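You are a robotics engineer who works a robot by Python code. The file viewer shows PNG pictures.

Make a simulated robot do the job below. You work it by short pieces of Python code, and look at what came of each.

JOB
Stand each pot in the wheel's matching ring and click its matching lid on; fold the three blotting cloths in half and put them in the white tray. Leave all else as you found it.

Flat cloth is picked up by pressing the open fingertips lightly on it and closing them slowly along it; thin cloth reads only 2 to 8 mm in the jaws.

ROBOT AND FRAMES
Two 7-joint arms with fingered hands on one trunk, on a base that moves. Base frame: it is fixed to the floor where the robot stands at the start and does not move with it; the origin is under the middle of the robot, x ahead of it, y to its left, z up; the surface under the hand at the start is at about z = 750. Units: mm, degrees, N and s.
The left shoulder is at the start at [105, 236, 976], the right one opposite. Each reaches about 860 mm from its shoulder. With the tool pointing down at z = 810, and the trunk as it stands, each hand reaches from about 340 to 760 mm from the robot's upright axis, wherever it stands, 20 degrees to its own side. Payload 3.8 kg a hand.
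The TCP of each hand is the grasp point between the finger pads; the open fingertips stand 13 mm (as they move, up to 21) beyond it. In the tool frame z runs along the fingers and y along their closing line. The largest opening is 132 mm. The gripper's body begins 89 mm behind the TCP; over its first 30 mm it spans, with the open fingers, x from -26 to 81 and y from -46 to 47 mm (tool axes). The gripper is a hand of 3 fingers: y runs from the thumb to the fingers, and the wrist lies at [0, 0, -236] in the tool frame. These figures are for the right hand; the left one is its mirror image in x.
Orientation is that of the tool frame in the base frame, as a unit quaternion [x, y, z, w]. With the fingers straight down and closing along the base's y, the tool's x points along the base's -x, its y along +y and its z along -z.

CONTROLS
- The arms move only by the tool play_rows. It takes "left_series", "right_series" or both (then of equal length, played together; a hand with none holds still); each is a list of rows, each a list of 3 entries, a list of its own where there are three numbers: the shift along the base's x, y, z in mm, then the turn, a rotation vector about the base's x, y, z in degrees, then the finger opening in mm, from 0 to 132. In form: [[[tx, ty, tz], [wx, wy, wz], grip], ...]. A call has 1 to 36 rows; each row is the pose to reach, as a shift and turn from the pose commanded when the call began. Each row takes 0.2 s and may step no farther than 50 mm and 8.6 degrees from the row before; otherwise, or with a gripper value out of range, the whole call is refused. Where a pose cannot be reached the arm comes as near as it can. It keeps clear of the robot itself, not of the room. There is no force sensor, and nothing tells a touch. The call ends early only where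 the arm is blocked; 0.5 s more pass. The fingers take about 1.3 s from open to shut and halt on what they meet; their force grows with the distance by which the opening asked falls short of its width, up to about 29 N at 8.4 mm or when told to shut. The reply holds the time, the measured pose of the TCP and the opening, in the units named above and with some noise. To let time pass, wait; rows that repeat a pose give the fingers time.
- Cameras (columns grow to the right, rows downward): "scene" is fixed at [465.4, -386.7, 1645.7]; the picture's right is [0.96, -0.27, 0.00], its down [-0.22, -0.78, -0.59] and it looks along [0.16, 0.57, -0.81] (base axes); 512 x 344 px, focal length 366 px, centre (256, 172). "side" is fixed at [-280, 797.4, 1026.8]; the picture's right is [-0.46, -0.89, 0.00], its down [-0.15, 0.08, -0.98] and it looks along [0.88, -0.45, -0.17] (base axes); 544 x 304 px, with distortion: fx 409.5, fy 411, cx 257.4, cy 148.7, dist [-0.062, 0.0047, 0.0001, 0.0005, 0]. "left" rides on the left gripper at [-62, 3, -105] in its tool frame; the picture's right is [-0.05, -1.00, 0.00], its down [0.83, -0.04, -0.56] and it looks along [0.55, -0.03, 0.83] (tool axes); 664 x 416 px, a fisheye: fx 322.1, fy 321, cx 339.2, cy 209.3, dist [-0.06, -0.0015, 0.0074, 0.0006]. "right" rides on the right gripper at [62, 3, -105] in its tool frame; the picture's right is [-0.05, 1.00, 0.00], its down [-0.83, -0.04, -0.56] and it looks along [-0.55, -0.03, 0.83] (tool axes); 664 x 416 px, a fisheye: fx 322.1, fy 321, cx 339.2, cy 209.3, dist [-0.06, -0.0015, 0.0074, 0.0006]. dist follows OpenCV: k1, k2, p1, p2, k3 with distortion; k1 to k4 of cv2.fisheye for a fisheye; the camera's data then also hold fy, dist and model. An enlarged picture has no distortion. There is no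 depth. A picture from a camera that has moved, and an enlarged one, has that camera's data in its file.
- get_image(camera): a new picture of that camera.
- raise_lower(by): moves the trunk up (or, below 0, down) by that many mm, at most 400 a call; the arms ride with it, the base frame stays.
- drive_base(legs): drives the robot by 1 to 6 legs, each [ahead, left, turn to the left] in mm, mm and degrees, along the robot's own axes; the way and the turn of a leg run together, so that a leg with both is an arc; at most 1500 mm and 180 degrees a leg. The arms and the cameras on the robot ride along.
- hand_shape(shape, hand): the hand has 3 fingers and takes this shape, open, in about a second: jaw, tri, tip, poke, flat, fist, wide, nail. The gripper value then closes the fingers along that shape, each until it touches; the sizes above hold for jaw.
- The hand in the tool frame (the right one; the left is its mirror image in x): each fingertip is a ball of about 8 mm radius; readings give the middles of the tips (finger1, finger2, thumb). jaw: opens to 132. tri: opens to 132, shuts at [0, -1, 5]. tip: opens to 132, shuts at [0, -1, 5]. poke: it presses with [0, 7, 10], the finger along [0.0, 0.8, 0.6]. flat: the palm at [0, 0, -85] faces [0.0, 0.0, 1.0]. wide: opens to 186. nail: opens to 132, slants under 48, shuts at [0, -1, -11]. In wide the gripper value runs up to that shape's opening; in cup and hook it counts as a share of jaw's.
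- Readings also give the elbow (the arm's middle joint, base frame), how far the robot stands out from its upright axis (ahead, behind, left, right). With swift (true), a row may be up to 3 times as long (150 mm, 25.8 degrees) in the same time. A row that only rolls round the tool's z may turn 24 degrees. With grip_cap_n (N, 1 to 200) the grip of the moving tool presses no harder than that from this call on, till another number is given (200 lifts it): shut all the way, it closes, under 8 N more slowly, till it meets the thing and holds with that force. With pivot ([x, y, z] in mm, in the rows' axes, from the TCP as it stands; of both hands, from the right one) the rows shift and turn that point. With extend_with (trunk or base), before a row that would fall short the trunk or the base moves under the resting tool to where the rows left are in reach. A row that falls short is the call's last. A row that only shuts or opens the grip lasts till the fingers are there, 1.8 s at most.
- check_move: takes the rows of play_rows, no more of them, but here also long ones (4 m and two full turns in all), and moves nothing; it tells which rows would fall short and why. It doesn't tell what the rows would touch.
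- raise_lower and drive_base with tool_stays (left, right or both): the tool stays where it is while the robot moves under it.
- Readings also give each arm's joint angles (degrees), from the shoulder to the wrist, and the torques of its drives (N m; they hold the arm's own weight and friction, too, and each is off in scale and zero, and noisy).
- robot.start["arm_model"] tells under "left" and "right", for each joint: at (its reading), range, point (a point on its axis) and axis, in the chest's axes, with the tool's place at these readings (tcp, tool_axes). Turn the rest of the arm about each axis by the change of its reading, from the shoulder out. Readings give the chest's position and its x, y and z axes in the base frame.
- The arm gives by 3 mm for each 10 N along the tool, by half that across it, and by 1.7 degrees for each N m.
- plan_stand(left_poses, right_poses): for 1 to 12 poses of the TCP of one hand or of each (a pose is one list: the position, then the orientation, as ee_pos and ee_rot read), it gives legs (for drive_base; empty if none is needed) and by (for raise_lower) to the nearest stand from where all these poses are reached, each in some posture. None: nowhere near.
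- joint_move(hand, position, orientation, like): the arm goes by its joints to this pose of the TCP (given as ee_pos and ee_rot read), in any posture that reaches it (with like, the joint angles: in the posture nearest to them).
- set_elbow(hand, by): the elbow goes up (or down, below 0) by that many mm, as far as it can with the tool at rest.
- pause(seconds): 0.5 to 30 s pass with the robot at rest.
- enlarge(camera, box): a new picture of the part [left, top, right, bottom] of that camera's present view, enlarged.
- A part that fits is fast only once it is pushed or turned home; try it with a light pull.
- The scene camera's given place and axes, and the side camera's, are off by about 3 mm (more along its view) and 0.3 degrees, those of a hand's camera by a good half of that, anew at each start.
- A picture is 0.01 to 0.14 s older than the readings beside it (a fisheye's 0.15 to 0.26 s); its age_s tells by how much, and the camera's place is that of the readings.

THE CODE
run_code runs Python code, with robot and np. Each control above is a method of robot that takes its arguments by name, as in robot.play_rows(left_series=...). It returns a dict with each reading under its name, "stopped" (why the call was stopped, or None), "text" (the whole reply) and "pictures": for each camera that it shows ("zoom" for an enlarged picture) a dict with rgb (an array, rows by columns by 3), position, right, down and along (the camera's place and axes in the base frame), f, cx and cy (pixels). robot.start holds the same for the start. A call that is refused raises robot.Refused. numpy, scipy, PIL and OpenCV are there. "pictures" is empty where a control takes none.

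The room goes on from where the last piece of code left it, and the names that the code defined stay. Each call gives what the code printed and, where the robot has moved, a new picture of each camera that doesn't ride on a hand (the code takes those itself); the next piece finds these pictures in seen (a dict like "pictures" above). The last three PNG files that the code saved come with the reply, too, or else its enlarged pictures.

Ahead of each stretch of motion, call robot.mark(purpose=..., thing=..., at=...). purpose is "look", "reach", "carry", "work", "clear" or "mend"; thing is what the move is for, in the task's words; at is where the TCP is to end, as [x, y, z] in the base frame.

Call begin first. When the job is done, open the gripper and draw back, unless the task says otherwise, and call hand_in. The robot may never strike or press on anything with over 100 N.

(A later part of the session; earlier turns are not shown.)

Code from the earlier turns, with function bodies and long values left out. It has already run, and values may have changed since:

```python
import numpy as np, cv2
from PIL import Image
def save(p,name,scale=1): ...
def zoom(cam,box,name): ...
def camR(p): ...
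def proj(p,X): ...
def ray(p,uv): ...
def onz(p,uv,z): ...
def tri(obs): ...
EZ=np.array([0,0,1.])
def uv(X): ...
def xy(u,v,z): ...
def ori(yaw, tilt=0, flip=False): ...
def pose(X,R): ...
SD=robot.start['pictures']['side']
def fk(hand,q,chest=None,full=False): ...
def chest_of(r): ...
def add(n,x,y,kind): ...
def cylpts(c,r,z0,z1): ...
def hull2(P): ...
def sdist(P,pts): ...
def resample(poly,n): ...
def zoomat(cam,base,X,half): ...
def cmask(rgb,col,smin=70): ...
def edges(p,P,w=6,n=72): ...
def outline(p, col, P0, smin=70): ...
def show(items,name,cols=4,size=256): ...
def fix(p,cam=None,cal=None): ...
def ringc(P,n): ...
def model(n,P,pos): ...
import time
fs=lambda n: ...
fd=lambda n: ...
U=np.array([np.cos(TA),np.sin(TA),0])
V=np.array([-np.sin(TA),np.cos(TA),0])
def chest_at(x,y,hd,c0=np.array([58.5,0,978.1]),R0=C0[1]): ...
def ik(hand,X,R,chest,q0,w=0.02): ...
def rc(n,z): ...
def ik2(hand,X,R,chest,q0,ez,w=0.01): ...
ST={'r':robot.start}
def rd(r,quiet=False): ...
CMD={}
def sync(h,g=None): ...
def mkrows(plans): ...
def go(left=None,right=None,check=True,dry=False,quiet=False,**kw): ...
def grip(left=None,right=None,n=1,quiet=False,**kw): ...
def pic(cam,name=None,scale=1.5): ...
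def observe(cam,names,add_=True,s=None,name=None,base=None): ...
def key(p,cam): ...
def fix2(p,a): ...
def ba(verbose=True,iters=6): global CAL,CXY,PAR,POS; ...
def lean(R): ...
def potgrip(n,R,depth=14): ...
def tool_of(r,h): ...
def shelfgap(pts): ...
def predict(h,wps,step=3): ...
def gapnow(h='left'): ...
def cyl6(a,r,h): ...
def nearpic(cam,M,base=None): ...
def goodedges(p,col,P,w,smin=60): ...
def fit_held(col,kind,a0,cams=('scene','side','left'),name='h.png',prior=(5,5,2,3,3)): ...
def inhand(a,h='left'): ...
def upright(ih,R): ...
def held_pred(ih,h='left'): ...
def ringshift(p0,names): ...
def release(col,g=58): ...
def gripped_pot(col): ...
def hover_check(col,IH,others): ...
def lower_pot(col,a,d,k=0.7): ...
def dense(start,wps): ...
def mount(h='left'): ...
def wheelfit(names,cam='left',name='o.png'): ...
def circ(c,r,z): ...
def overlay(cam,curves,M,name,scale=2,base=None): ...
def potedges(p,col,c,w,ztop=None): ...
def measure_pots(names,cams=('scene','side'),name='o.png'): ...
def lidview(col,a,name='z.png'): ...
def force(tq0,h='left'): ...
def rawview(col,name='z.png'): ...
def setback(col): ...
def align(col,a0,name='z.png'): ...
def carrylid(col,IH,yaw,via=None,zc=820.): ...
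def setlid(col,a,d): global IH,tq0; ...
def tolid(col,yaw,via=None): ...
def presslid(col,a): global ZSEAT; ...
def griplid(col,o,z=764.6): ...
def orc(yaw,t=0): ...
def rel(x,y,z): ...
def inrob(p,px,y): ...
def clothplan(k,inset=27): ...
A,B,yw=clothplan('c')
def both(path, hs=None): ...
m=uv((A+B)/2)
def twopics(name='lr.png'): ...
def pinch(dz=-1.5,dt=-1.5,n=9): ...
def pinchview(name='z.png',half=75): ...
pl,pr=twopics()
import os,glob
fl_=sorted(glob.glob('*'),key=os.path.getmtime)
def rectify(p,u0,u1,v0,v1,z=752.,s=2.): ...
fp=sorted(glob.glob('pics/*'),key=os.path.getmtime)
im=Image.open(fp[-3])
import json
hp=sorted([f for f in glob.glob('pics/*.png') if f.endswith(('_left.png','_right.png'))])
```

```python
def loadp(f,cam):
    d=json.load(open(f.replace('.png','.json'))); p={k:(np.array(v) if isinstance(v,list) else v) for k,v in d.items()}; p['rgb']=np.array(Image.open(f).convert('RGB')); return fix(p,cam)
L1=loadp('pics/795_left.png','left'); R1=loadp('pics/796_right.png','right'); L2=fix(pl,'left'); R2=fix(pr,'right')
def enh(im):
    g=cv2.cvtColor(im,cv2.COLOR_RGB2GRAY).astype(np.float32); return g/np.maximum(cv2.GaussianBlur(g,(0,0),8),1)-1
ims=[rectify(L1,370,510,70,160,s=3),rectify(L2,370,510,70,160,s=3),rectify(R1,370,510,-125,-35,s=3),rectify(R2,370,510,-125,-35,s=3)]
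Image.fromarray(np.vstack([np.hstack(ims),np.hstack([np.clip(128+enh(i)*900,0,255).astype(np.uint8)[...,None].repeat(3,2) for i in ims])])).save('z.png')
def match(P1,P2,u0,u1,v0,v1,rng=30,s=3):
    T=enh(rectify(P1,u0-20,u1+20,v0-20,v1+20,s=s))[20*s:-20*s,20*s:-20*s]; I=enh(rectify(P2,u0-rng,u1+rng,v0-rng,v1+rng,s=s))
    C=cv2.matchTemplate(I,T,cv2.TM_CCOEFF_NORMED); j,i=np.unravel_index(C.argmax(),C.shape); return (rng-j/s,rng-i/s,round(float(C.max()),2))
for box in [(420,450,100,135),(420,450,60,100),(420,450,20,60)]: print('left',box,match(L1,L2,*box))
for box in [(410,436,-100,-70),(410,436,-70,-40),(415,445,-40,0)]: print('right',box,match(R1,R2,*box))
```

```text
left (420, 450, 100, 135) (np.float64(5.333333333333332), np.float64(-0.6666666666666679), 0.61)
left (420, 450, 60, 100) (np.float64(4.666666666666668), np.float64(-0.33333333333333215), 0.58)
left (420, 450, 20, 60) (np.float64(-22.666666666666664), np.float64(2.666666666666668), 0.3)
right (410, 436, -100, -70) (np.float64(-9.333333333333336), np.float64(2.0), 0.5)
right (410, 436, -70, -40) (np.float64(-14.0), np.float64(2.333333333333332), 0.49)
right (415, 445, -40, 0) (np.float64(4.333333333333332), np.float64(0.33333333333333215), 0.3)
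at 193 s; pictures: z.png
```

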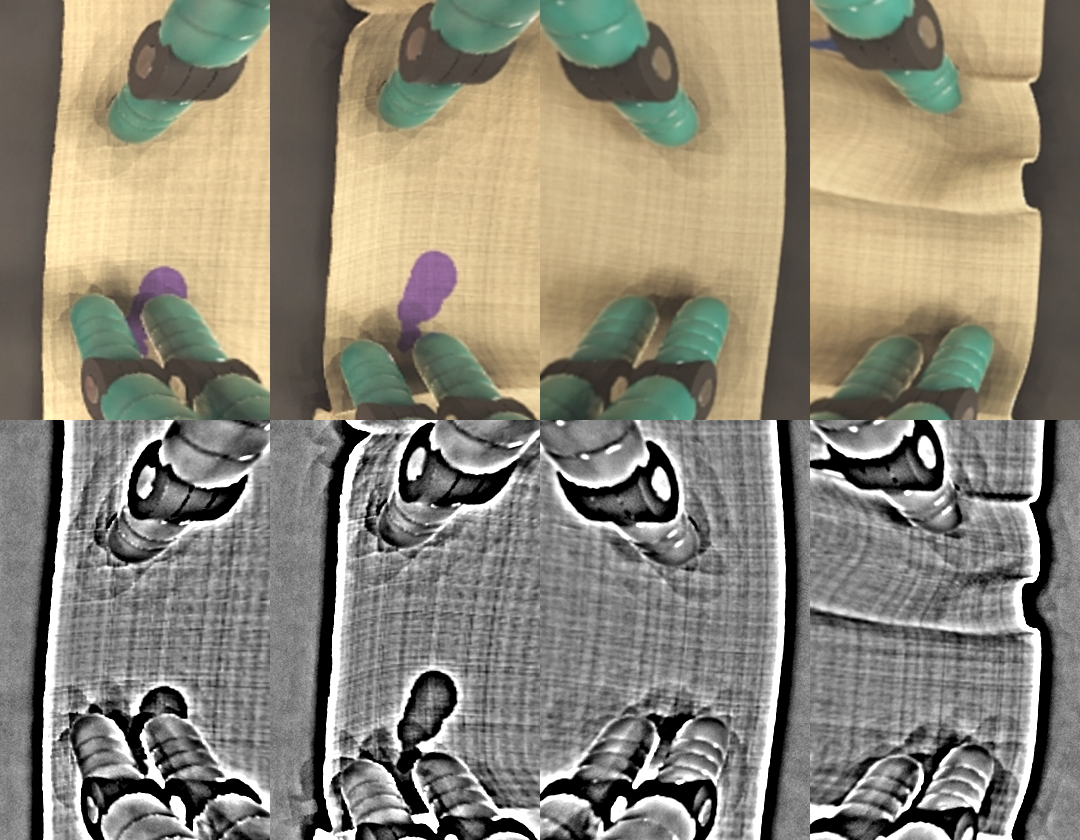

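```python
c=CMD['right'][0].copy()
go(right=[(c+8*U,None,80,25)]); print(ST['r']['right_fingertips'])
pl,pr=twopics(); R2=fix(pr,'right'); L2=fix(pl,'left')
for box in [(410,436,-100,-70),(420,450,-100,-70),(410,436,-70,-40),(425,455,-70,-40)]: print('right',box,match(R1,R2,*box))
for box in [(420,450,100,135),(420,450,60,100)]: print('left',box,match(L1,L2,*box))
```

```text
t 196.1 stopped None base [146.5, 65.7, 17.6] chest [130.5, 58.9, 1179.0]
  left [378.4, 245.6, 763.8] [0.804, -0.595, -0.01, 0.01] w 20.4 q [71.3, 44.8, -90.4, 123.1, -117.5, 75.3, 96.4] elbow uv [ 454.6  403.1 1090.1]
  right [442.1, 60.6, 762.2] [0.804, -0.594, -0.011, 0.017] w 37.8 q [69.9, 43.8, -88.3, 121.5, 63.2, -76.5, -83.5] elbow uv [ 452.6 -365.8 1077.7]
  err right [-3.   0.1  2.7] [-0.4  0.7  0.2]
[[12.9, 36.4, 4.3], [-11.6, 19.7, 3.0], [0.0, -15.1, -0.1]]
right (410, 436, -100, -70) (np.float64(-4.0), np.float64(3.333333333333332), 0.41)
right (420, 450, -100, -70) (np.float64(-28.0), np.float64(-14.666666666666664), 0.26)
right (410, 436, -70, -40) (np.float64(-7.666666666666664), np.float64(-26.333333333333336), 0.25)
right (425, 455, -70, -40) (np.float64(-14.0), np.float64(-2.0), 0.19)
left (420, 450, 100, 135) (np.float64(14.666666666666666), np.float64(-7.0), 0.2)
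left (420, 450, 60, 100) (np.float64(-12.0), np.float64(-19.0), 0.24)
at 196 s; pictures: scene, side, lr.png
```

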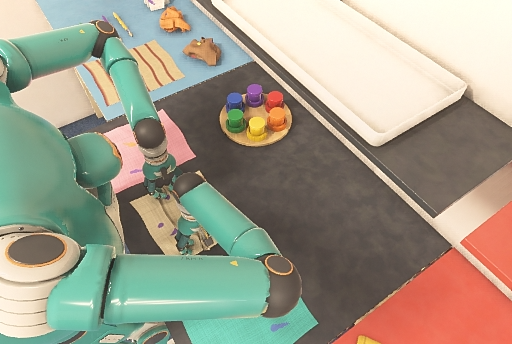

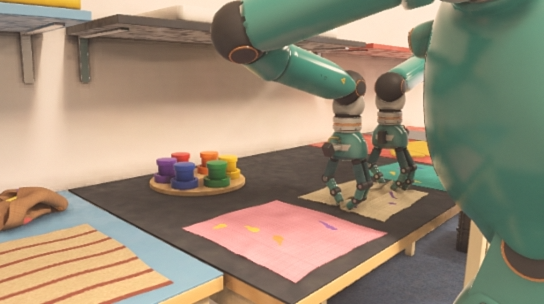

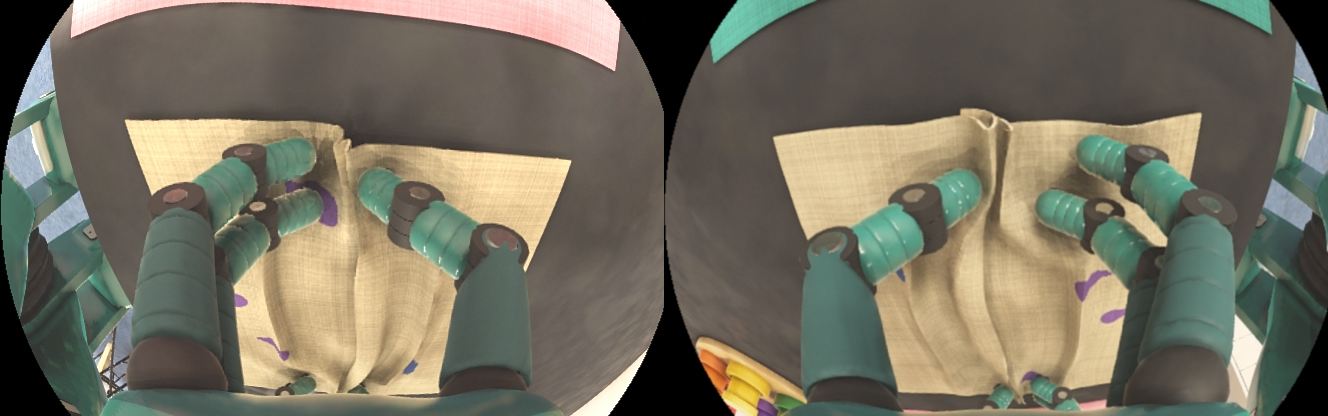

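```python
pinchview('z.png',90); save(zoomat('side',SD,xy(m[0],m[1],770),70),'z2.png',1.5)
pl,pr=twopics(); fl=fix(pl,'left'); fr=fix(pr,'right')
print('left edge',uv(onz(fl,[(125,120),(335,124),(356,145),(571,160)],752)))
print('right edge',uv(onz(fr,[(1201-664,113),(1012-664,122),(962-664,116),(774-664,137)],752)))
for h in ('left','right'):
    tp,tR=tool_of(ST['r'],h); print(h,uv(tp+tR.apply(np.array(ST['r'][h+'_fingertips']))))
print(robot.check_move(left_series=[[[0,0,0],[0,0,0],64]],right_series=[[[0,0,0],[0,0,0],80]])['text'])
```

```text
left edge [[332.  148.4 752. ]
 [433.6 142.7 752. ]
 [442.4 134.  752. ]
 [552.8 138.5 752. ]]
right edge [[ 346.8 -106.1  752. ]
 [ 433.2 -101.8  752. ]
 [ 451.9 -105.9  752. ]
 [ 542.2 -111.7  752. ]]
left [[417.4 130.8 759.1]
 [420.6 106.8 759.8]
 [451.  117.9 761.6]]
right [[402.8 -89.9 759.4]
 [419.8 -65.6 760. ]
 [454.6 -77.6 761.7]]
every row is in reach
left fingertips at the last pose, as now bent (base frame): [[360.0, 253.0, 756.0], [370.0, 231.0, 756.0], [396.0, 251.0, 758.0]]
right fingertips at the last pose, as now bent (base frame): [[415.0, 38.0, 755.0], [423.0, 66.0, 756.0], [462.0, 65.0, 758.0]]
at 196 s; pictures: scene, side, z.png, z2.png, lr.png
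```

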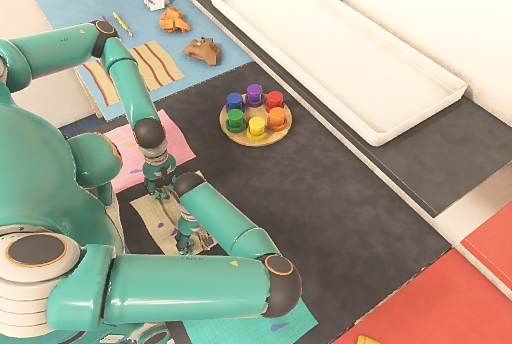

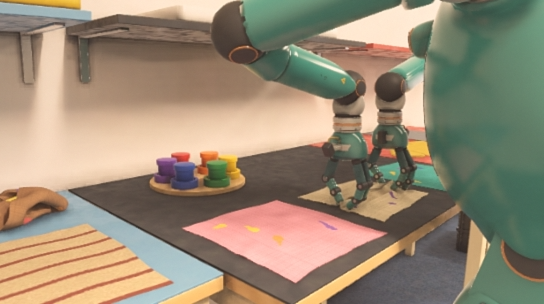

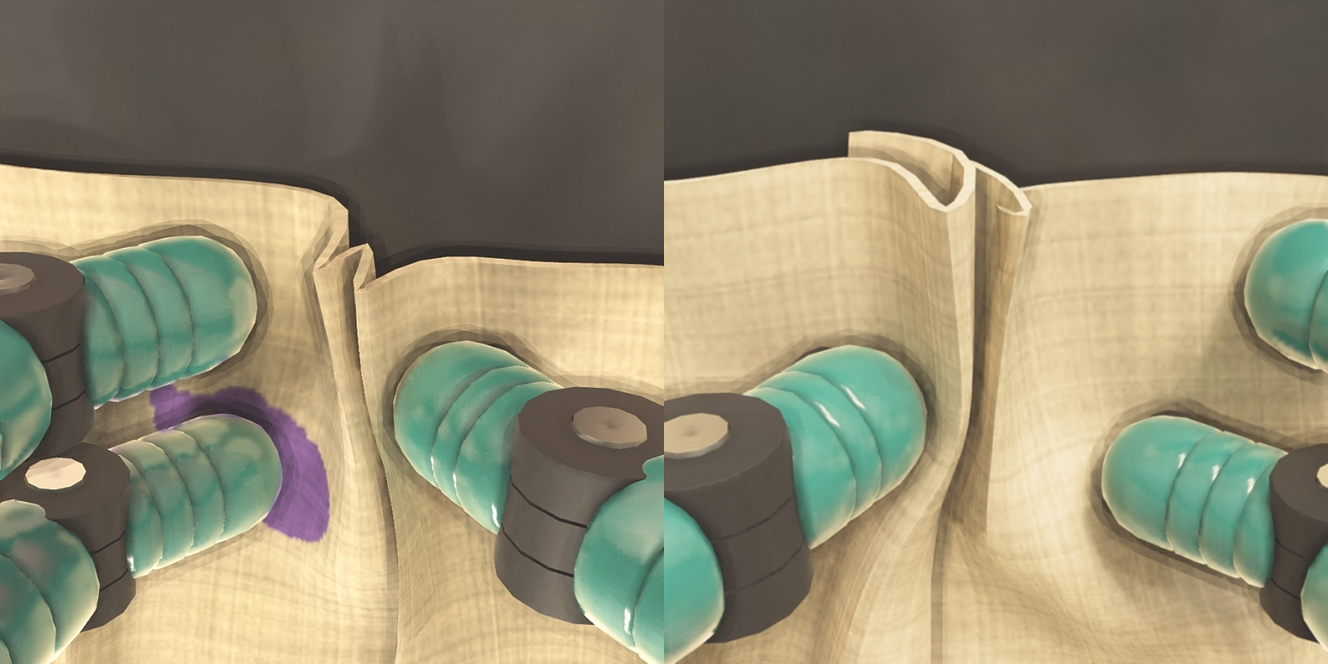

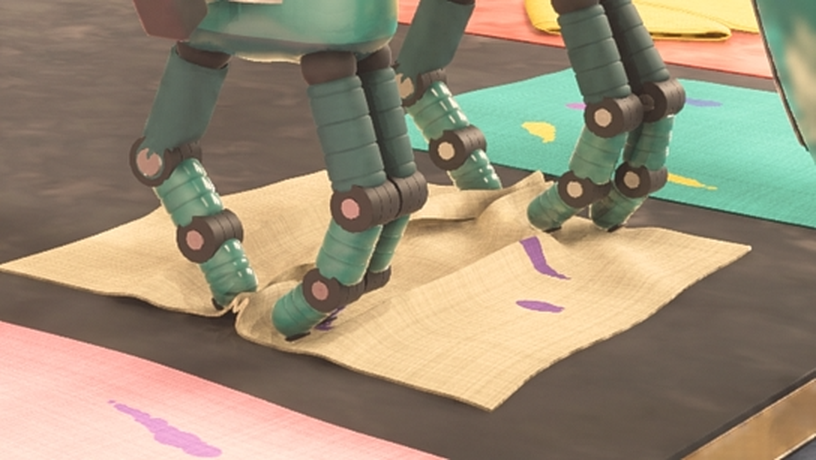

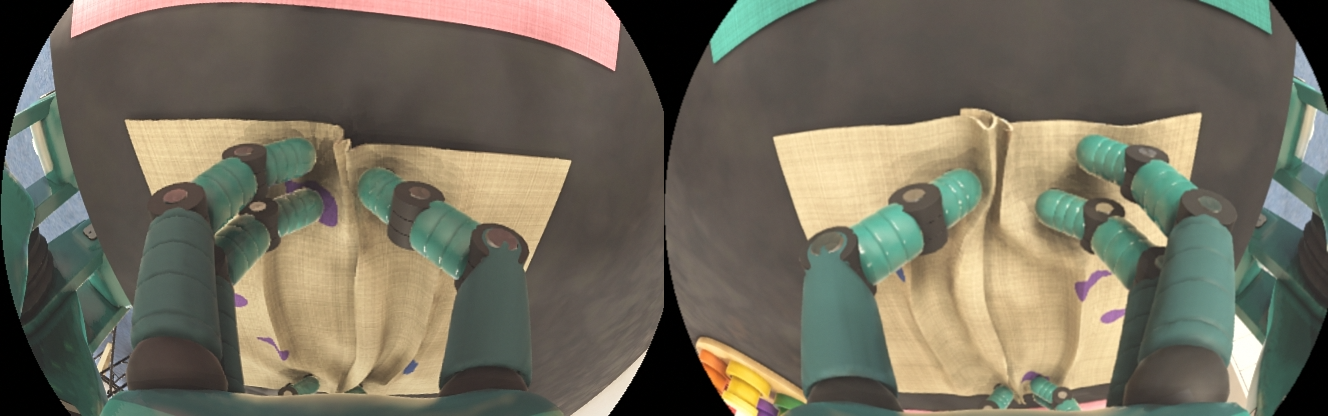

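```python
robot.mark(purpose='mend',thing='cream blotting cloth',at=xy(610,119,760).tolist())
cl=CMD['left'][0].copy(); cr_=CMD['right'][0].copy(); Ro=orc(yw,0)
wl=[(cl+[0,0,14],None,70,60,4),(cl+[0,0,42]+20*U,Ro,50,120,15),(xy(534,116,790),Ro,0,120,12),(xy(535,117,760),Ro,0,50)]
wr=[(cr_+[0,0,14],None,86,60,4),(cr_+[0,0,42]+15*U,Ro,60,120,15),(xy(523,-88,790),Ro,0,120,12),(xy(524,-89,760),Ro,0,50)]
go(left=wl,right=wr); twopics('lr0.png')
go(left=[(xy(608,120,760),None,None,55)],right=[(xy(607,-88,760),None,None,60)])
pl,pr=twopics(); save(zoomat('side',SD,xy(480,20,770),80),'z.png',1.5)
```

```text
t 199.0 stopped None base [146.6, 65.7, 17.7] chest [130.3, 58.5, 1178.9]
  left [472.9, 275.4, 766.2] [0.804, -0.595, 0.001, 0.0] w 0.0 q [74.8, 43.5, -87.2, 106.4, -109.9, 71.6, 81.0] elbow uv [ 469.9  389.2 1102.1]
  right [526.7, 75.3, 765.9] [0.806, -0.592, -0.001, 0.001] w 4.2 q [72.7, 44.8, -85.5, 108.6, 68.8, -73.4, -97.2] elbow uv [ 463.2 -360.3 1099.6]
  err left [-0.7  0.5  6.2] [-0.1 -0.1  0.1]
  err right [ 0.6 -0.1  5.9] [-0.   0.2  0.5]
t 201.9 stopped None base [146.6, 65.7, 17.7] chest [131.8, 60.8, 1178.1]
  left [543.3, 299.8, 762.4] [0.804, -0.595, 0.001, 0.0] w 0.0 q [76.4, 39.6, -84.8, 89.4, -103.9, 70.5, 67.1] elbow uv [ 479.4  371.2 1104.8]
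  right [602.4, 103.1, 762.2] [0.805, -0.593, -0.002, 0.002] w 4.2 q [75.0, 39.8, -82.9, 90.0, 75.3, -72.2, -111.6] elbow uv [ 474.3 -338.6 1098.3]
  err left [ 1.1 -0.3  2.4] [-0.1 -0.1  0.1]
  err right [-2.4  1.3  2.2] [-0.   0.3  0.3]
at 202 s; pictures: scene, side, lr0.png, lr.png, z.png
```

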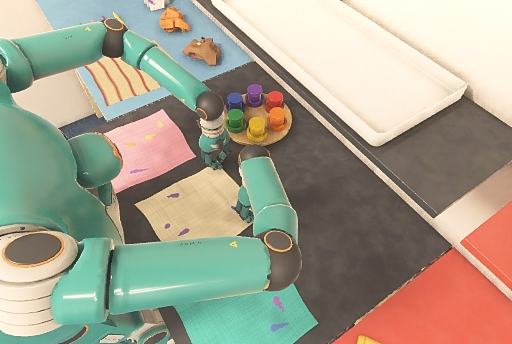

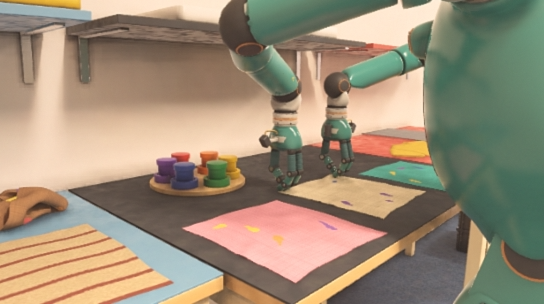

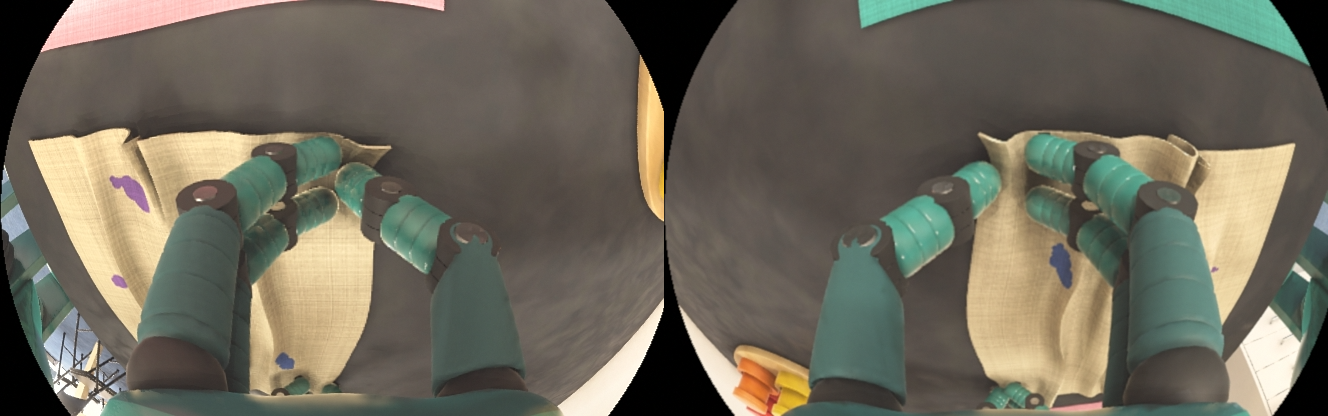

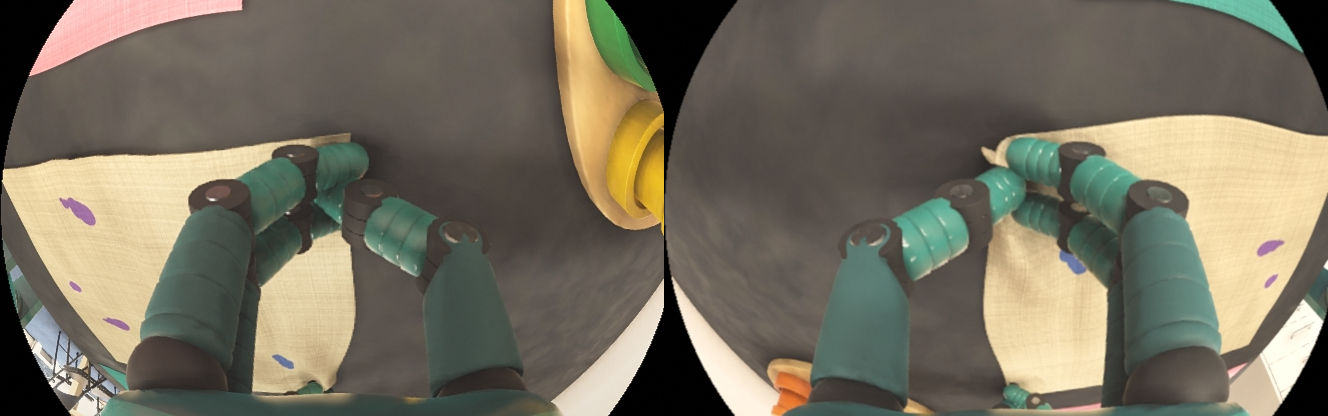

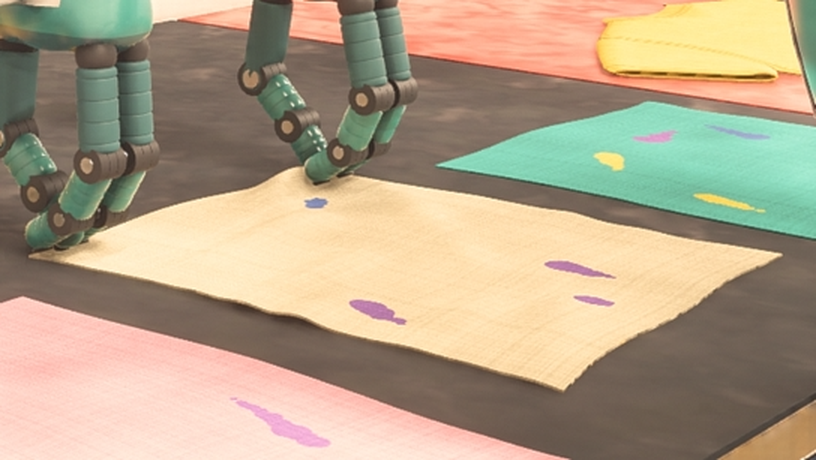

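```python
cl=CMD['left'][0].copy(); cr_=CMD['right'][0].copy()
robot.mark(purpose='mend',thing='cream blotting cloth',at=xy(478,119,790).tolist())
go(left=[(cl+[0,0,8],None,8,30,1),(cl+[0,0,11],None,32,30,2),(cl+[0,0,42],None,32,100,15),(xy(480,119,796),None,32,160)],
   right=[(cr_+[0,0,8],None,8,30,1),(cr_+[0,0,11],None,32,30,2),(cr_+[0,0,42],None,32,100,15),(xy(480,-80,796),None,32,160)])
pl,pr=twopics()
```

```text
t 204.7 stopped None base [146.6, 65.7, 17.7] chest [132.8, 61.4, 1179.6]
  left [421.0, 259.5, 795.5] [0.804, -0.595, 0.001, 0.0] w 31.2 q [75.7, 47.1, -86.9, 120.7, -111.8, 75.7, 91.5] elbow uv [ 462.   405.6 1116.9]
  right [482.1, 69.2, 794.6] [0.805, -0.594, 0.002, 0.002] w 32.5 q [74.2, 46.2, -85.1, 120.1, 67.7, -77.5, -87.3] elbow uv [ 463.  -369.2 1110.4]
  err left [ 0.4 -0.5 -0.5] [-0.1 -0.1  0.1]
  err right [ 0.6 -1.4 -1.4] [-0.3 -0.   0.2]
at 205 s; pictures: scene, side, lr.png
```

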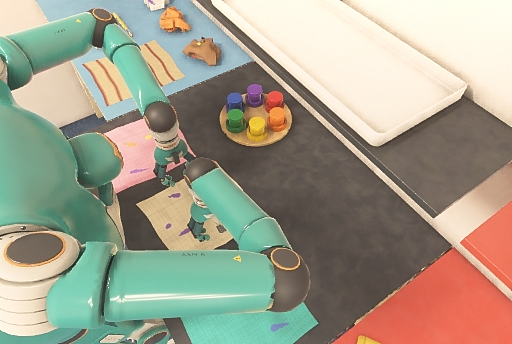

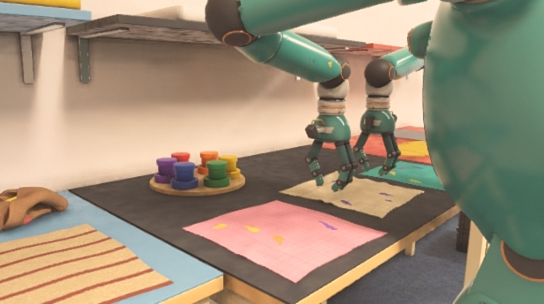

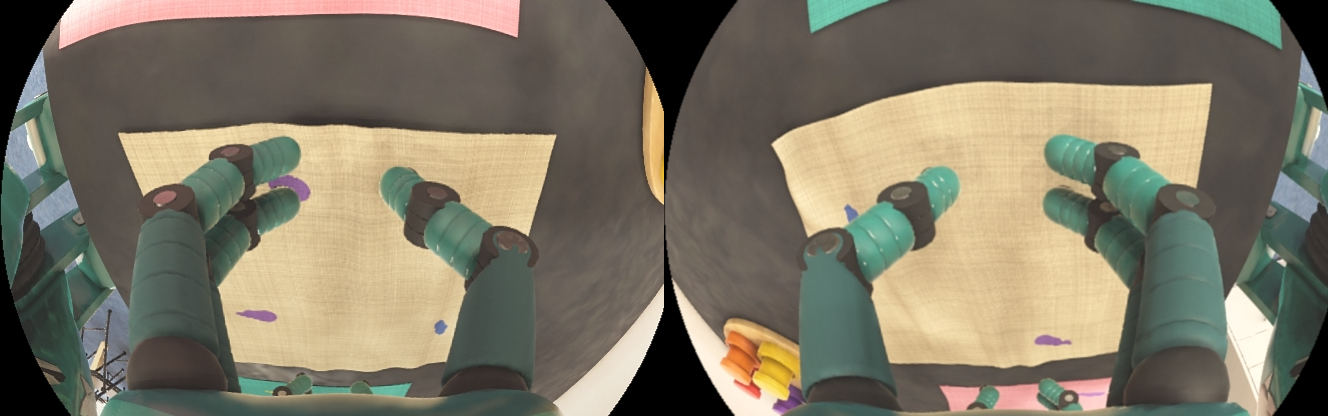

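```python
fl=fix(pl,'left'); fr=fix(pr,'right')
cL=onz(fl,[(118.5,133),(556.5,135),(340,125)],751.5); cR=onz(fr,[(1212-664,84),(771-664,144),(1003-664,82)],751.5)
print(uv(cL),np.linalg.norm(cL[0]-cL[1]),uv(cR),np.linalg.norm(cR[0]-cR[1]))
print(uv(onz(fix(seen['scene'],'scene'),[(135.5,203)],751.5)))
```

```text
[[345.6 134.8 751.5]
 [610.2 142.7 751.5]
 [479.3 134.2 751.5]] 264.75599147991085 [[ 364.1 -120.1  751.5]
 [ 623.6 -103.2  751.5]
 [ 479.2 -116.1  751.5]] 260.0748607252657
[[344.7 135.2 751.5]]
at 205 s; pictures: none, as the robot has not moved
```

```python
A=xy(478,108.5,0); B=xy(496.5,-90,0); e=(A-B)/np.linalg.norm(A-B); yw=np.degrees(np.arctan2(e[1],e[0]))-90; HS=np.linalg.norm(A-B)/2; m=uv((A+B)/2); print(yw,HS,m)
robot.mark(purpose='work',thing='cream blotting cloth',at=(A+[0,0,760]).tolist())
go(**both([(m[0],m[1],778,yw,-1.5,32,80,5),(m[0],m[1],760,yw,-1.5,32,45,0)])); twopics('lr0.png')
def pinch(dz=-2.,n=6):
    g0=CMD['left'][2]; rows=[[[0,0,round(dz*min(1,(i+1)/4),2)],[0,0,0],float(g)] for i,g in enumerate(np.linspace(g0,0,n+1)[1:])]+[[[0,0,dz],[0,0,0],0.]]
    r=rd(robot.play_rows(left_series=rows,right_series=rows,grip_cap_n=200))
    for h in CMD: CMD[h]=[CMD[h][0]+[0,0,dz],CMD[h][1],0.]
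    print(r['left_fingertips'],r['right_fingertips'])
pinch(); pl,pr=twopics(); pinchview('z.png',90)
```

```text
23.12452809266385 99.68011336269637 [487.2   9.2   0. ]
t 206.4 stopped None base [146.6, 65.7, 17.6] chest [131.3, 60.1, 1178.5]
  left [423.8, 249.1, 765.0] [0.835, -0.549, -0.005, 0.01] w 32.8 q [73.1, 43.4, -88.5, 115.5, -113.6, 73.7, 96.4] elbow uv [ 466.3  394.1 1095.9]
  right [502.0, 67.1, 764.3] [0.835, -0.551, -0.006, 0.007] w 33.5 q [72.4, 45.6, -87.0, 113.2, 67.6, -73.3, -99.2] elbow uv [ 460.6 -370.9 1096.8]
  err left [ 1.9 -0.3  5. ] [-0.  -0.3  0.2]
  err right [1.8 1.  4.3] [ 0.3 -0.4  0. ]
t 209.0 stopped None base [146.6, 65.7, 17.7] chest [131.5, 60.2, 1178.2]
  left [421.2, 248.7, 762.7] [0.834, -0.551, -0.007, 0.012] w 10.4 q [72.9, 43.3, -88.5, 115.3, -113.4, 73.5, 96.1] elbow uv [ 464.3  392.1 1091.9]
  right [499.4, 67.4, 761.9] [0.835, -0.549, -0.008, 0.011] w 8.3 q [72.4, 45.4, -87.1, 112.9, 68.0, -73.3, -99.5] elbow uv [ 459.9 -364.7 1093.3]
[[-12.1, 8.7, 2.3], [12.1, 9.6, 3.3], [-0.2, -5.7, 0.7]] [[12.4, 7.7, 3.3], [-12.5, 7.0, 3.4], [-0.2, -6.7, 1.0]]
at 209 s; pictures: scene, side, lr0.png, lr.png, z.png
```

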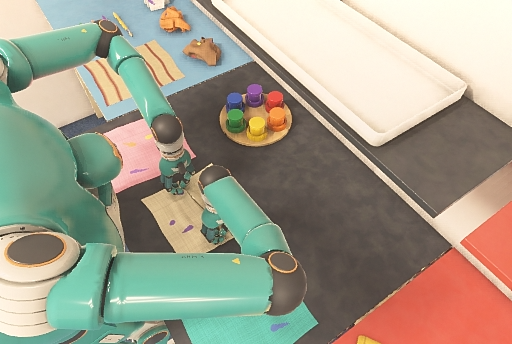

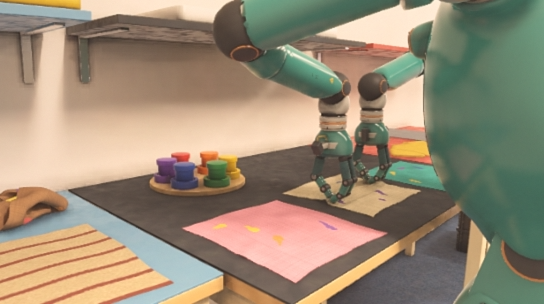

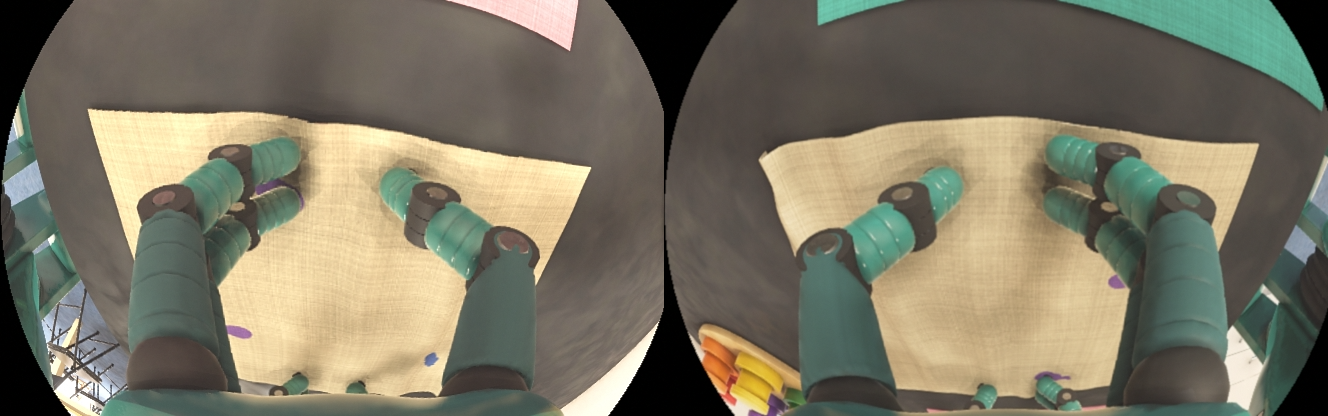

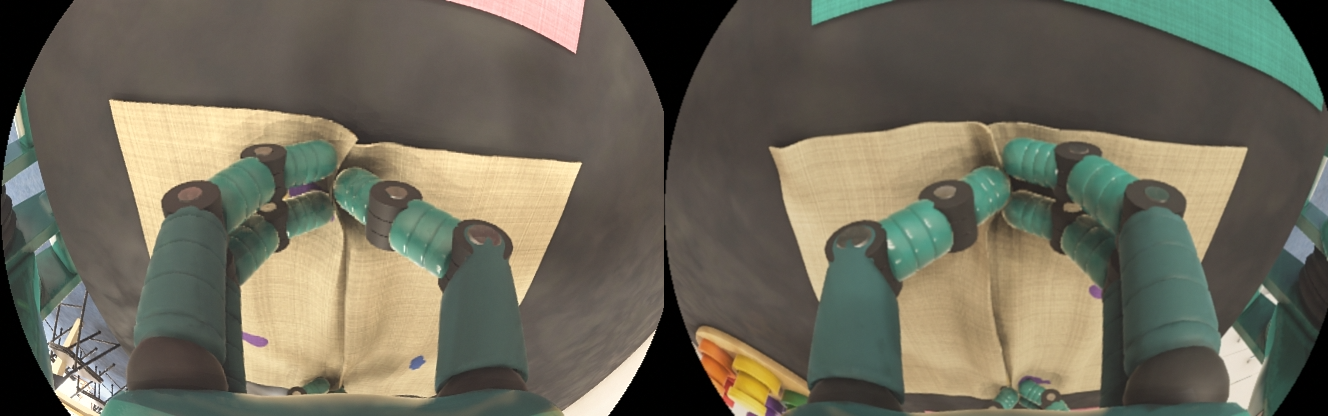

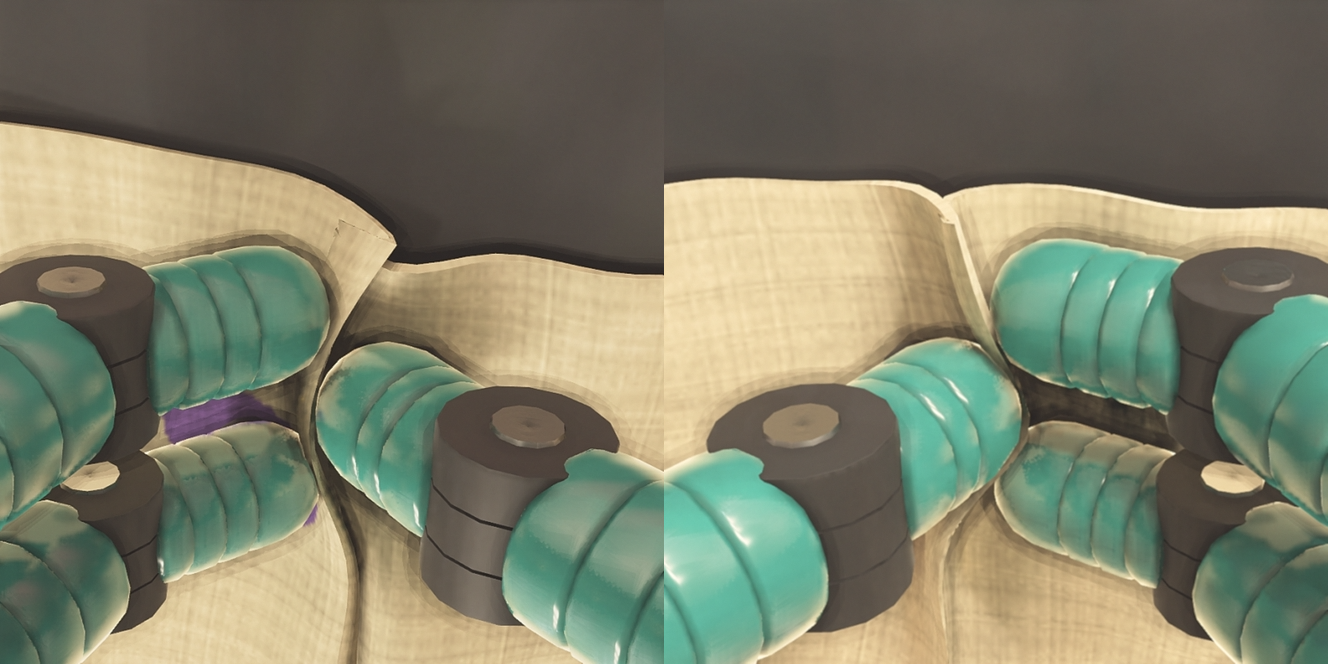

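```python
robot.mark(purpose='work',thing='cream blotting cloth',at=(A+[0,0,950]).tolist())
go(**both([(m[0],m[1],785,yw,-1.5,0,40,5),(m[0]+3,m[1]+3,950,yw-2,6,0,120,0)]))
pl,pr=twopics(); save(zoomat('side',SD,xy(m[0],m[1],860),100),'z.png',1.5)
```

```text
t 211.9 stopped None base [146.6, 65.7, 17.7] chest [132.5, 61.0, 1178.1]
  left [428.6, 254.4, 951.6] [0.823, -0.566, 0.028, -0.041] w 9.5 q [90.8, 52.8, -74.2, 131.4, -95.1, 86.8, 101.2] elbow uv [ 474.5  409.6 1204.4]
  right [499.0, 68.5, 949.2] [0.826, -0.562, 0.028, -0.041] w 6.4 q [90.0, 55.5, -74.4, 130.6, 84.7, -85.4, -89.1] elbow uv [ 464.8 -382.2 1212.7]
  err left [ 1.5 -0.1  1.6] [-0.1  0.3 -0.2]
  err right [ 0.  -0.  -0.8] [-0.1  0.3  0.4]
at 213 s; pictures: scene, side, lr.png, z.png
```

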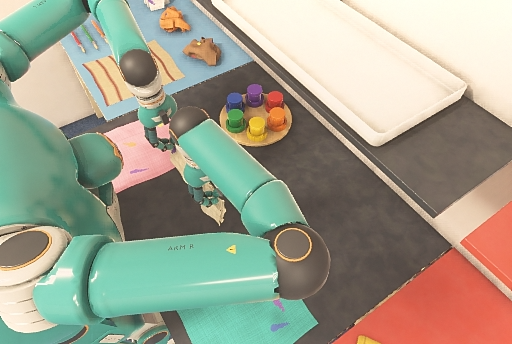

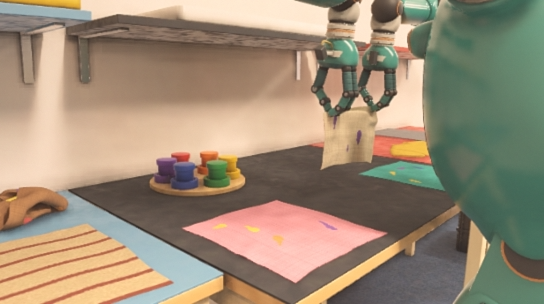

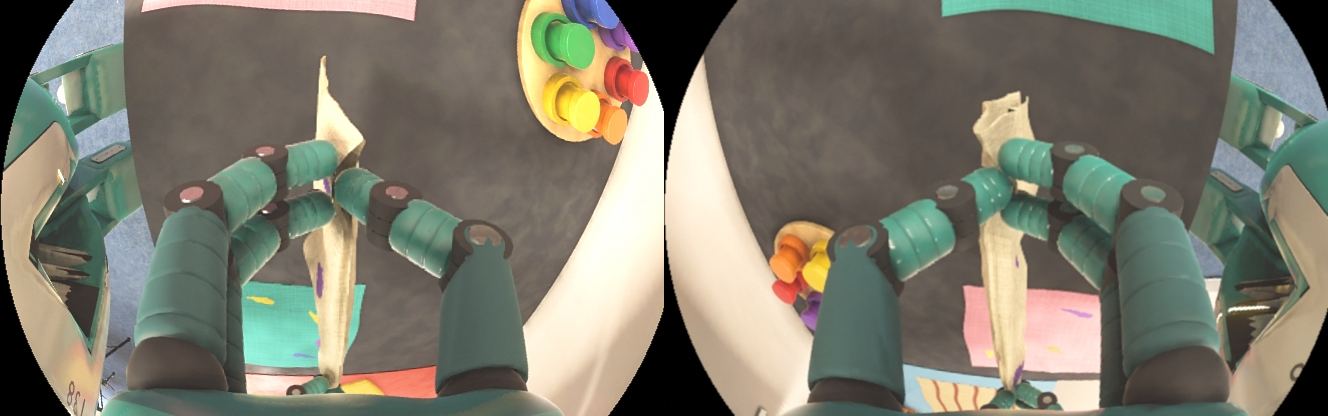

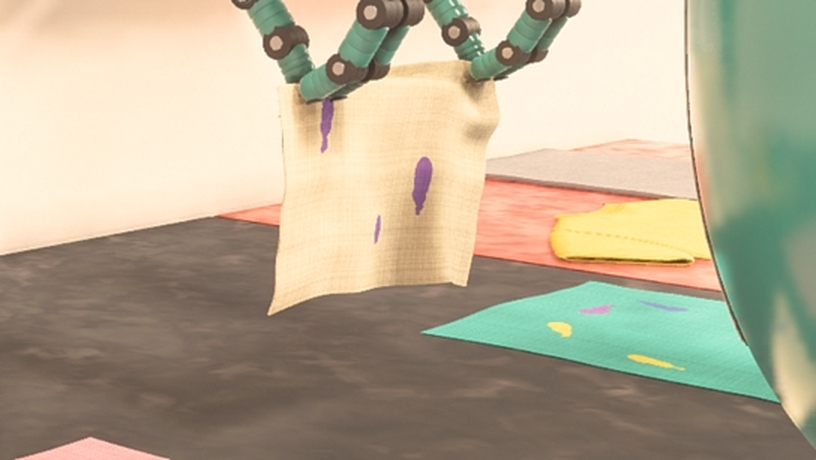

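```python
zp=fix(zoomat('side',SD,xy(m[0],m[1],860),100),'side'); Xc,e=tri([(zp,np.array([268,316])/1.5),(fix(pl,'left'),(324,55))]); print('bottom left corner',uv(Xc),e)
robot.mark(purpose='carry',thing='cream blotting cloth',at=xy(815,22+HS,1180).tolist())
mv=both([(545,20,1290,17.8,42,0,200,110),(740,22,1345,17.8,58,0,200,60),(942,22,1305,17.8,65,0,140,0)])
for h in mv: predict(h,mv[h],5)
go(**mv); pl,pr=twopics()
```

```text
bottom left corner [481.3 152.  827.9] [[-0.9, -0.0], [-0.8, 0.5]]
[484.5 111.8 950. ] [ 91.  53. -74. 132. -96.  87. 102.] 0.0 elbow [ 472.   408.3 1207.5] gap 215
[ 511.5  115.3 1101.9] [107.  58. -63. 133. -86.  96. 101.] 0.0 elbow [ 450.3  410.6 1301.4] gap 271
[ 575.9  119.6 1282.7] [122.  61. -57. 119. -91. 103.  85.] 0.0 elbow [ 416.2  405.7 1369.4] gap 337
[ 753.2  121.6 1338.2] [ 119.   55.  -65.   93. -115.   86.   65.] 0.0 elbow [ 443.2  377.2 1353.1] gap 306
[ 891.9  121.7 1314.9] [ 115.   42.  -69.   64. -124.   66.   53.] 0.0 elbow [ 480.   318.8 1320.1] gap 232
[ 942.   121.7 1305. ] [ 114.   34.  -70.   47. -124.   58.   45.] 0.0 elbow [ 491.3  276.6 1307.4] gap 204
[496.  -87.3 950. ] [ 90.  56. -74. 131.  85. -85. -88.] 0.0 elbow [ 464.5 -386.6 1209.4] gap 223
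[ 517.9  -83.9 1102.1] [107.  60. -63. 133.  93. -94. -85.] 0.0 elbow [ 445.9 -383.5 1300.5] gap 275
[ 577.4  -79.7 1283.5] [ 123.   61.  -58.  119.   89. -102.  -96.] 0.0 elbow [ 416.8 -367.  1372.2] gap 338
[ 754.1  -77.8 1338.2] [ 120.   54.  -66.   93.   65.  -85. -115.] 0.0 elbow [ 444.9 -335.1 1356.4] gap 307
[ 892.3  -77.7 1314.8] [ 116.   41.  -71.   63.   57.  -66. -127.] 0.0 elbow [ 480.9 -276.5 1322.4] gap 232
[ 942.   -77.7 1305. ] [ 115.   33.  -71.   46.   57.  -57. -134.] 0.0 elbow [ 491.5 -233.8 1309. ] gap 205
t 218.7 stopped None base [146.6, 65.8, 17.7] chest [132.1, 61.0, 1178.4]
  left [859.3, 402.8, 1305.2] [0.683, -0.498, 0.315, -0.432] w 8.5 q [114.4, 33.9, -69.8, 45.8, -123.2, 57.8, 44.7] elbow uv [ 491.8  275.7 1307.7]
  right [920.3, 215.0, 1304.3] [0.684, -0.496, 0.316, -0.432] w 6.5 q [114.7, 32.9, -70.5, 45.0, 56.9, -57.4, -134.9] elbow uv [ 490.5 -234.4 1310. ]
  err left [-0.4 -1.   0.2] [-0.1  0.4  0. ]
  err right [-0.4  1.  -0.7] [-0.3  0.2  0.2]
at 219 s; pictures: scene, side, lr.png
```

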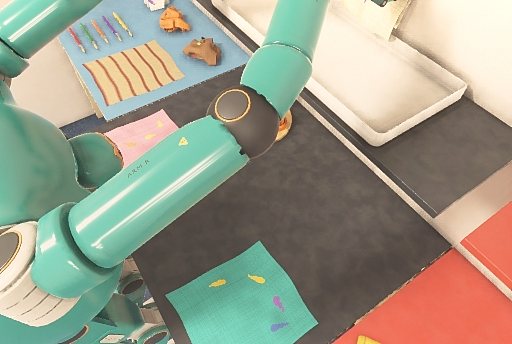

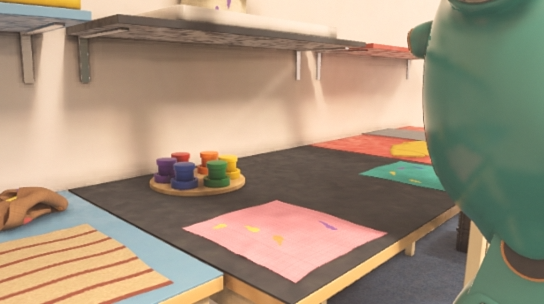

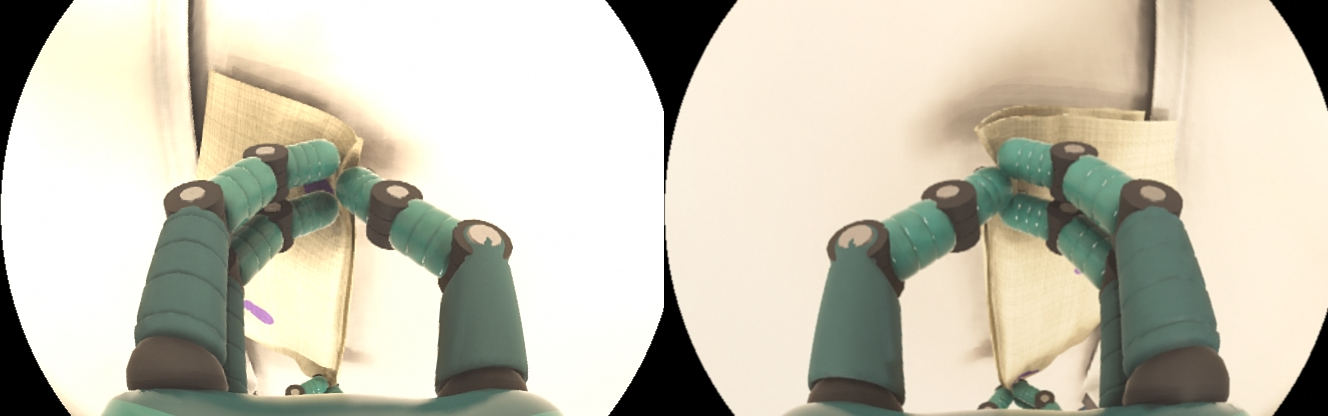

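```python
zq=robot.enlarge(camera='scene',box=[340,0,440,67])['pictures']['zoom']; save(zq,'z.png',1.5)
for p_,px in ((fix(pl,'left'),(211,69)),(fix(pr,'right'),(1177-664,122)),(fix(pr,'right'),(1145-664,112))):
    d=ray(p_,px)[0]; o=p_['position']; print([uv(o+d*(uu-o@U)/(d@U)).round(0).tolist() for uu in (945,955,965,975)])
print(tri([(fix(pr,'right'),(1177-664,122)),(fix(seen['scene'],'scene'),(388,36))]))
```

```text
[[945.0, 165.0, 1236.0], [955.0, 163.0, 1225.0], [965.0, 161.0, 1214.0], [975.0, 159.0, 1203.0]]
[[945.0, -93.0, 1194.0], [955.0, -88.0, 1179.0], [965.0, -83.0, 1163.0], [975.0, -78.0, 1148.0]]
[[945.0, -101.0, 1225.0], [955.0, -97.0, 1213.0], [965.0, -93.0, 1200.0], [975.0, -88.0, 1188.0]]
(array([ 928.1,  201.7, 1192.7]), [[0.6, 1.1], [0.3, 0.0]])
at 219 s; pictures: z.png
```

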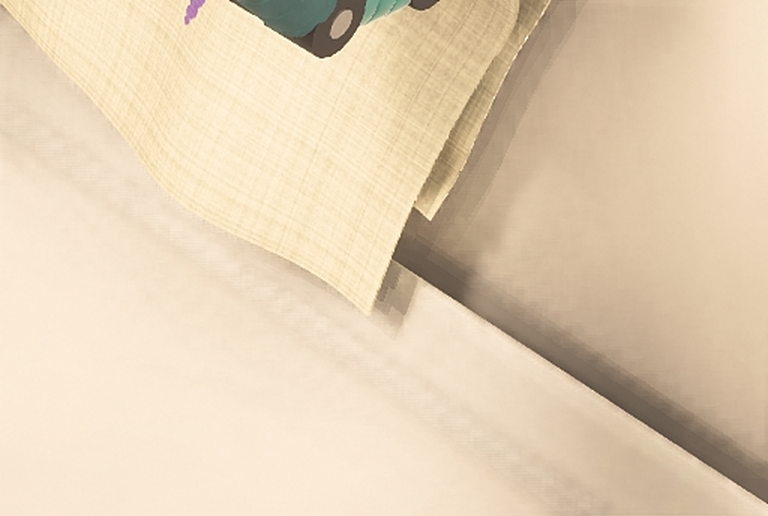

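```python
time.sleep(1.0)
zq=robot.enlarge(camera='side',box=[165,0,265,56])['pictures']['zoom']; save(zq,'z.png',1.5)
pl,pr=twopics()
```

```text
at 219 s; pictures: z.png, lr.png
```

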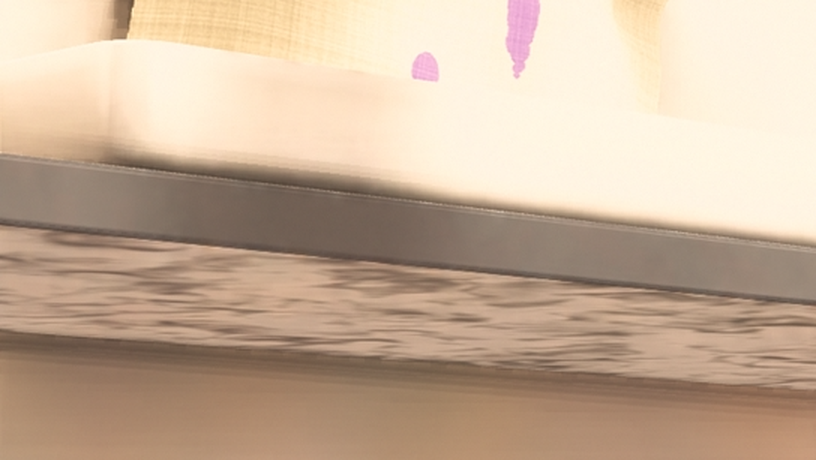

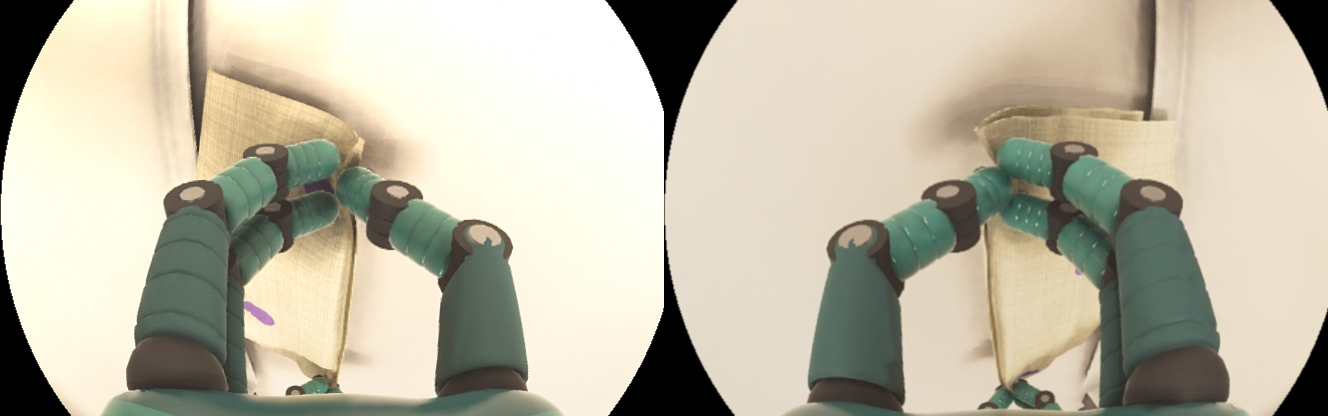

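```python
zs_=fix(robot.enlarge(camera='scene',box=[340,0,440,67])['pictures']['zoom'],'scene')
for a_,b_ in (((370,314),(1177-664,122)),((431,220),(1145-664,112))):
    X_,e=tri([(zs_,np.array(a_)/1.5),(fix(pr,'right'),b_)]); print(uv(X_),e)
# left corner: on the left camera's ray and on the side view's edge line
zq=fix(zq,'side'); d=ray(fix(pl,'left'),(211,69))[0]; o=fix(pl,'left')['position']
for uu in (945,960,970,980,990): X_=o+d*(uu-o@U)/(d@U); print(uv(X_),proj(zq,X_)*1.5)
```

```text
[ 958.9  -85.8 1172.6] [[-0.4, -0.0], [-0.1, -0.2]]
[ 959.9  -94.6 1206.4] [[0.4, -0.1], [0.1, 0.2]]
[ 945.   165.1 1235.9] [[149.4 -23.2]]
[ 960.   162.3 1219.5] [[132.3  34.5]]
[ 970.   160.4 1208.5] [[121.1  72. ]]
[ 980.   158.5 1197.6] [[110.1 108.9]]
[ 990.   156.6 1186.6] [[ 99.3 145.2]]
at 219 s; pictures: 876_zoom.png
```

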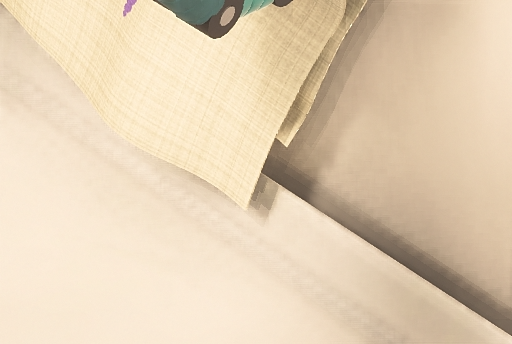

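```python
hp=sorted([f for f in glob.glob('pics/*.png') if f.endswith(('_left.png','_right.png'))]); print(hp[-14:])
for f in hp[-14:]: print(f,uv(np.array(json.load(open(f.replace('.png','.json')))['position'])))
ims=[]
for h,box in (('left',[170,40,400,270]),('right',[290,40,520,270])): ims.append(robot.enlarge(camera=h,box=box)['pictures']['zoom']['rgb'])
Image.fromarray(np.hstack(ims)).save('z.png')
```

```text
['pics/841_left.png', 'pics/842_right.png', 'pics/847_left.png', 'pics/848_right.png', 'pics/852_left.png', 'pics/853_right.png', 'pics/855_left.png', 'pics/856_right.png', 'pics/862_left.png', 'pics/863_right.png', 'pics/869_left.png', 'pics/870_right.png', 'pics/874_left.png', 'pics/875_right.png']
pics/841_left.png [605.6 182.4 867.2]
pics/842_right.png [ 602.2 -149.   868.8]
pics/847_left.png [476.7 182.8 899.9]
pics/848_right.png [ 478.3 -142.3  900.4]
pics/852_left.png [470.2 169.8 869.3]
pics/853_right.png [ 503.2 -152.   869.3]
pics/855_left.png [470.9 171.  866.8]
pics/856_right.png [ 503.8 -151.8  866.3]
pics/862_left.png [ 468.   172.9 1055.1]
pics/863_right.png [ 488.1 -151.  1054. ]
pics/869_left.png [ 845.6  182.2 1347.6]
pics/870_right.png [ 847.  -140.2 1346.1]
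pics/874_left.png [ 845.5  182.3 1347.5]
pics/875_right.png [ 847.  -140.2 1346. ]
at 219 s; pictures: z.png
```

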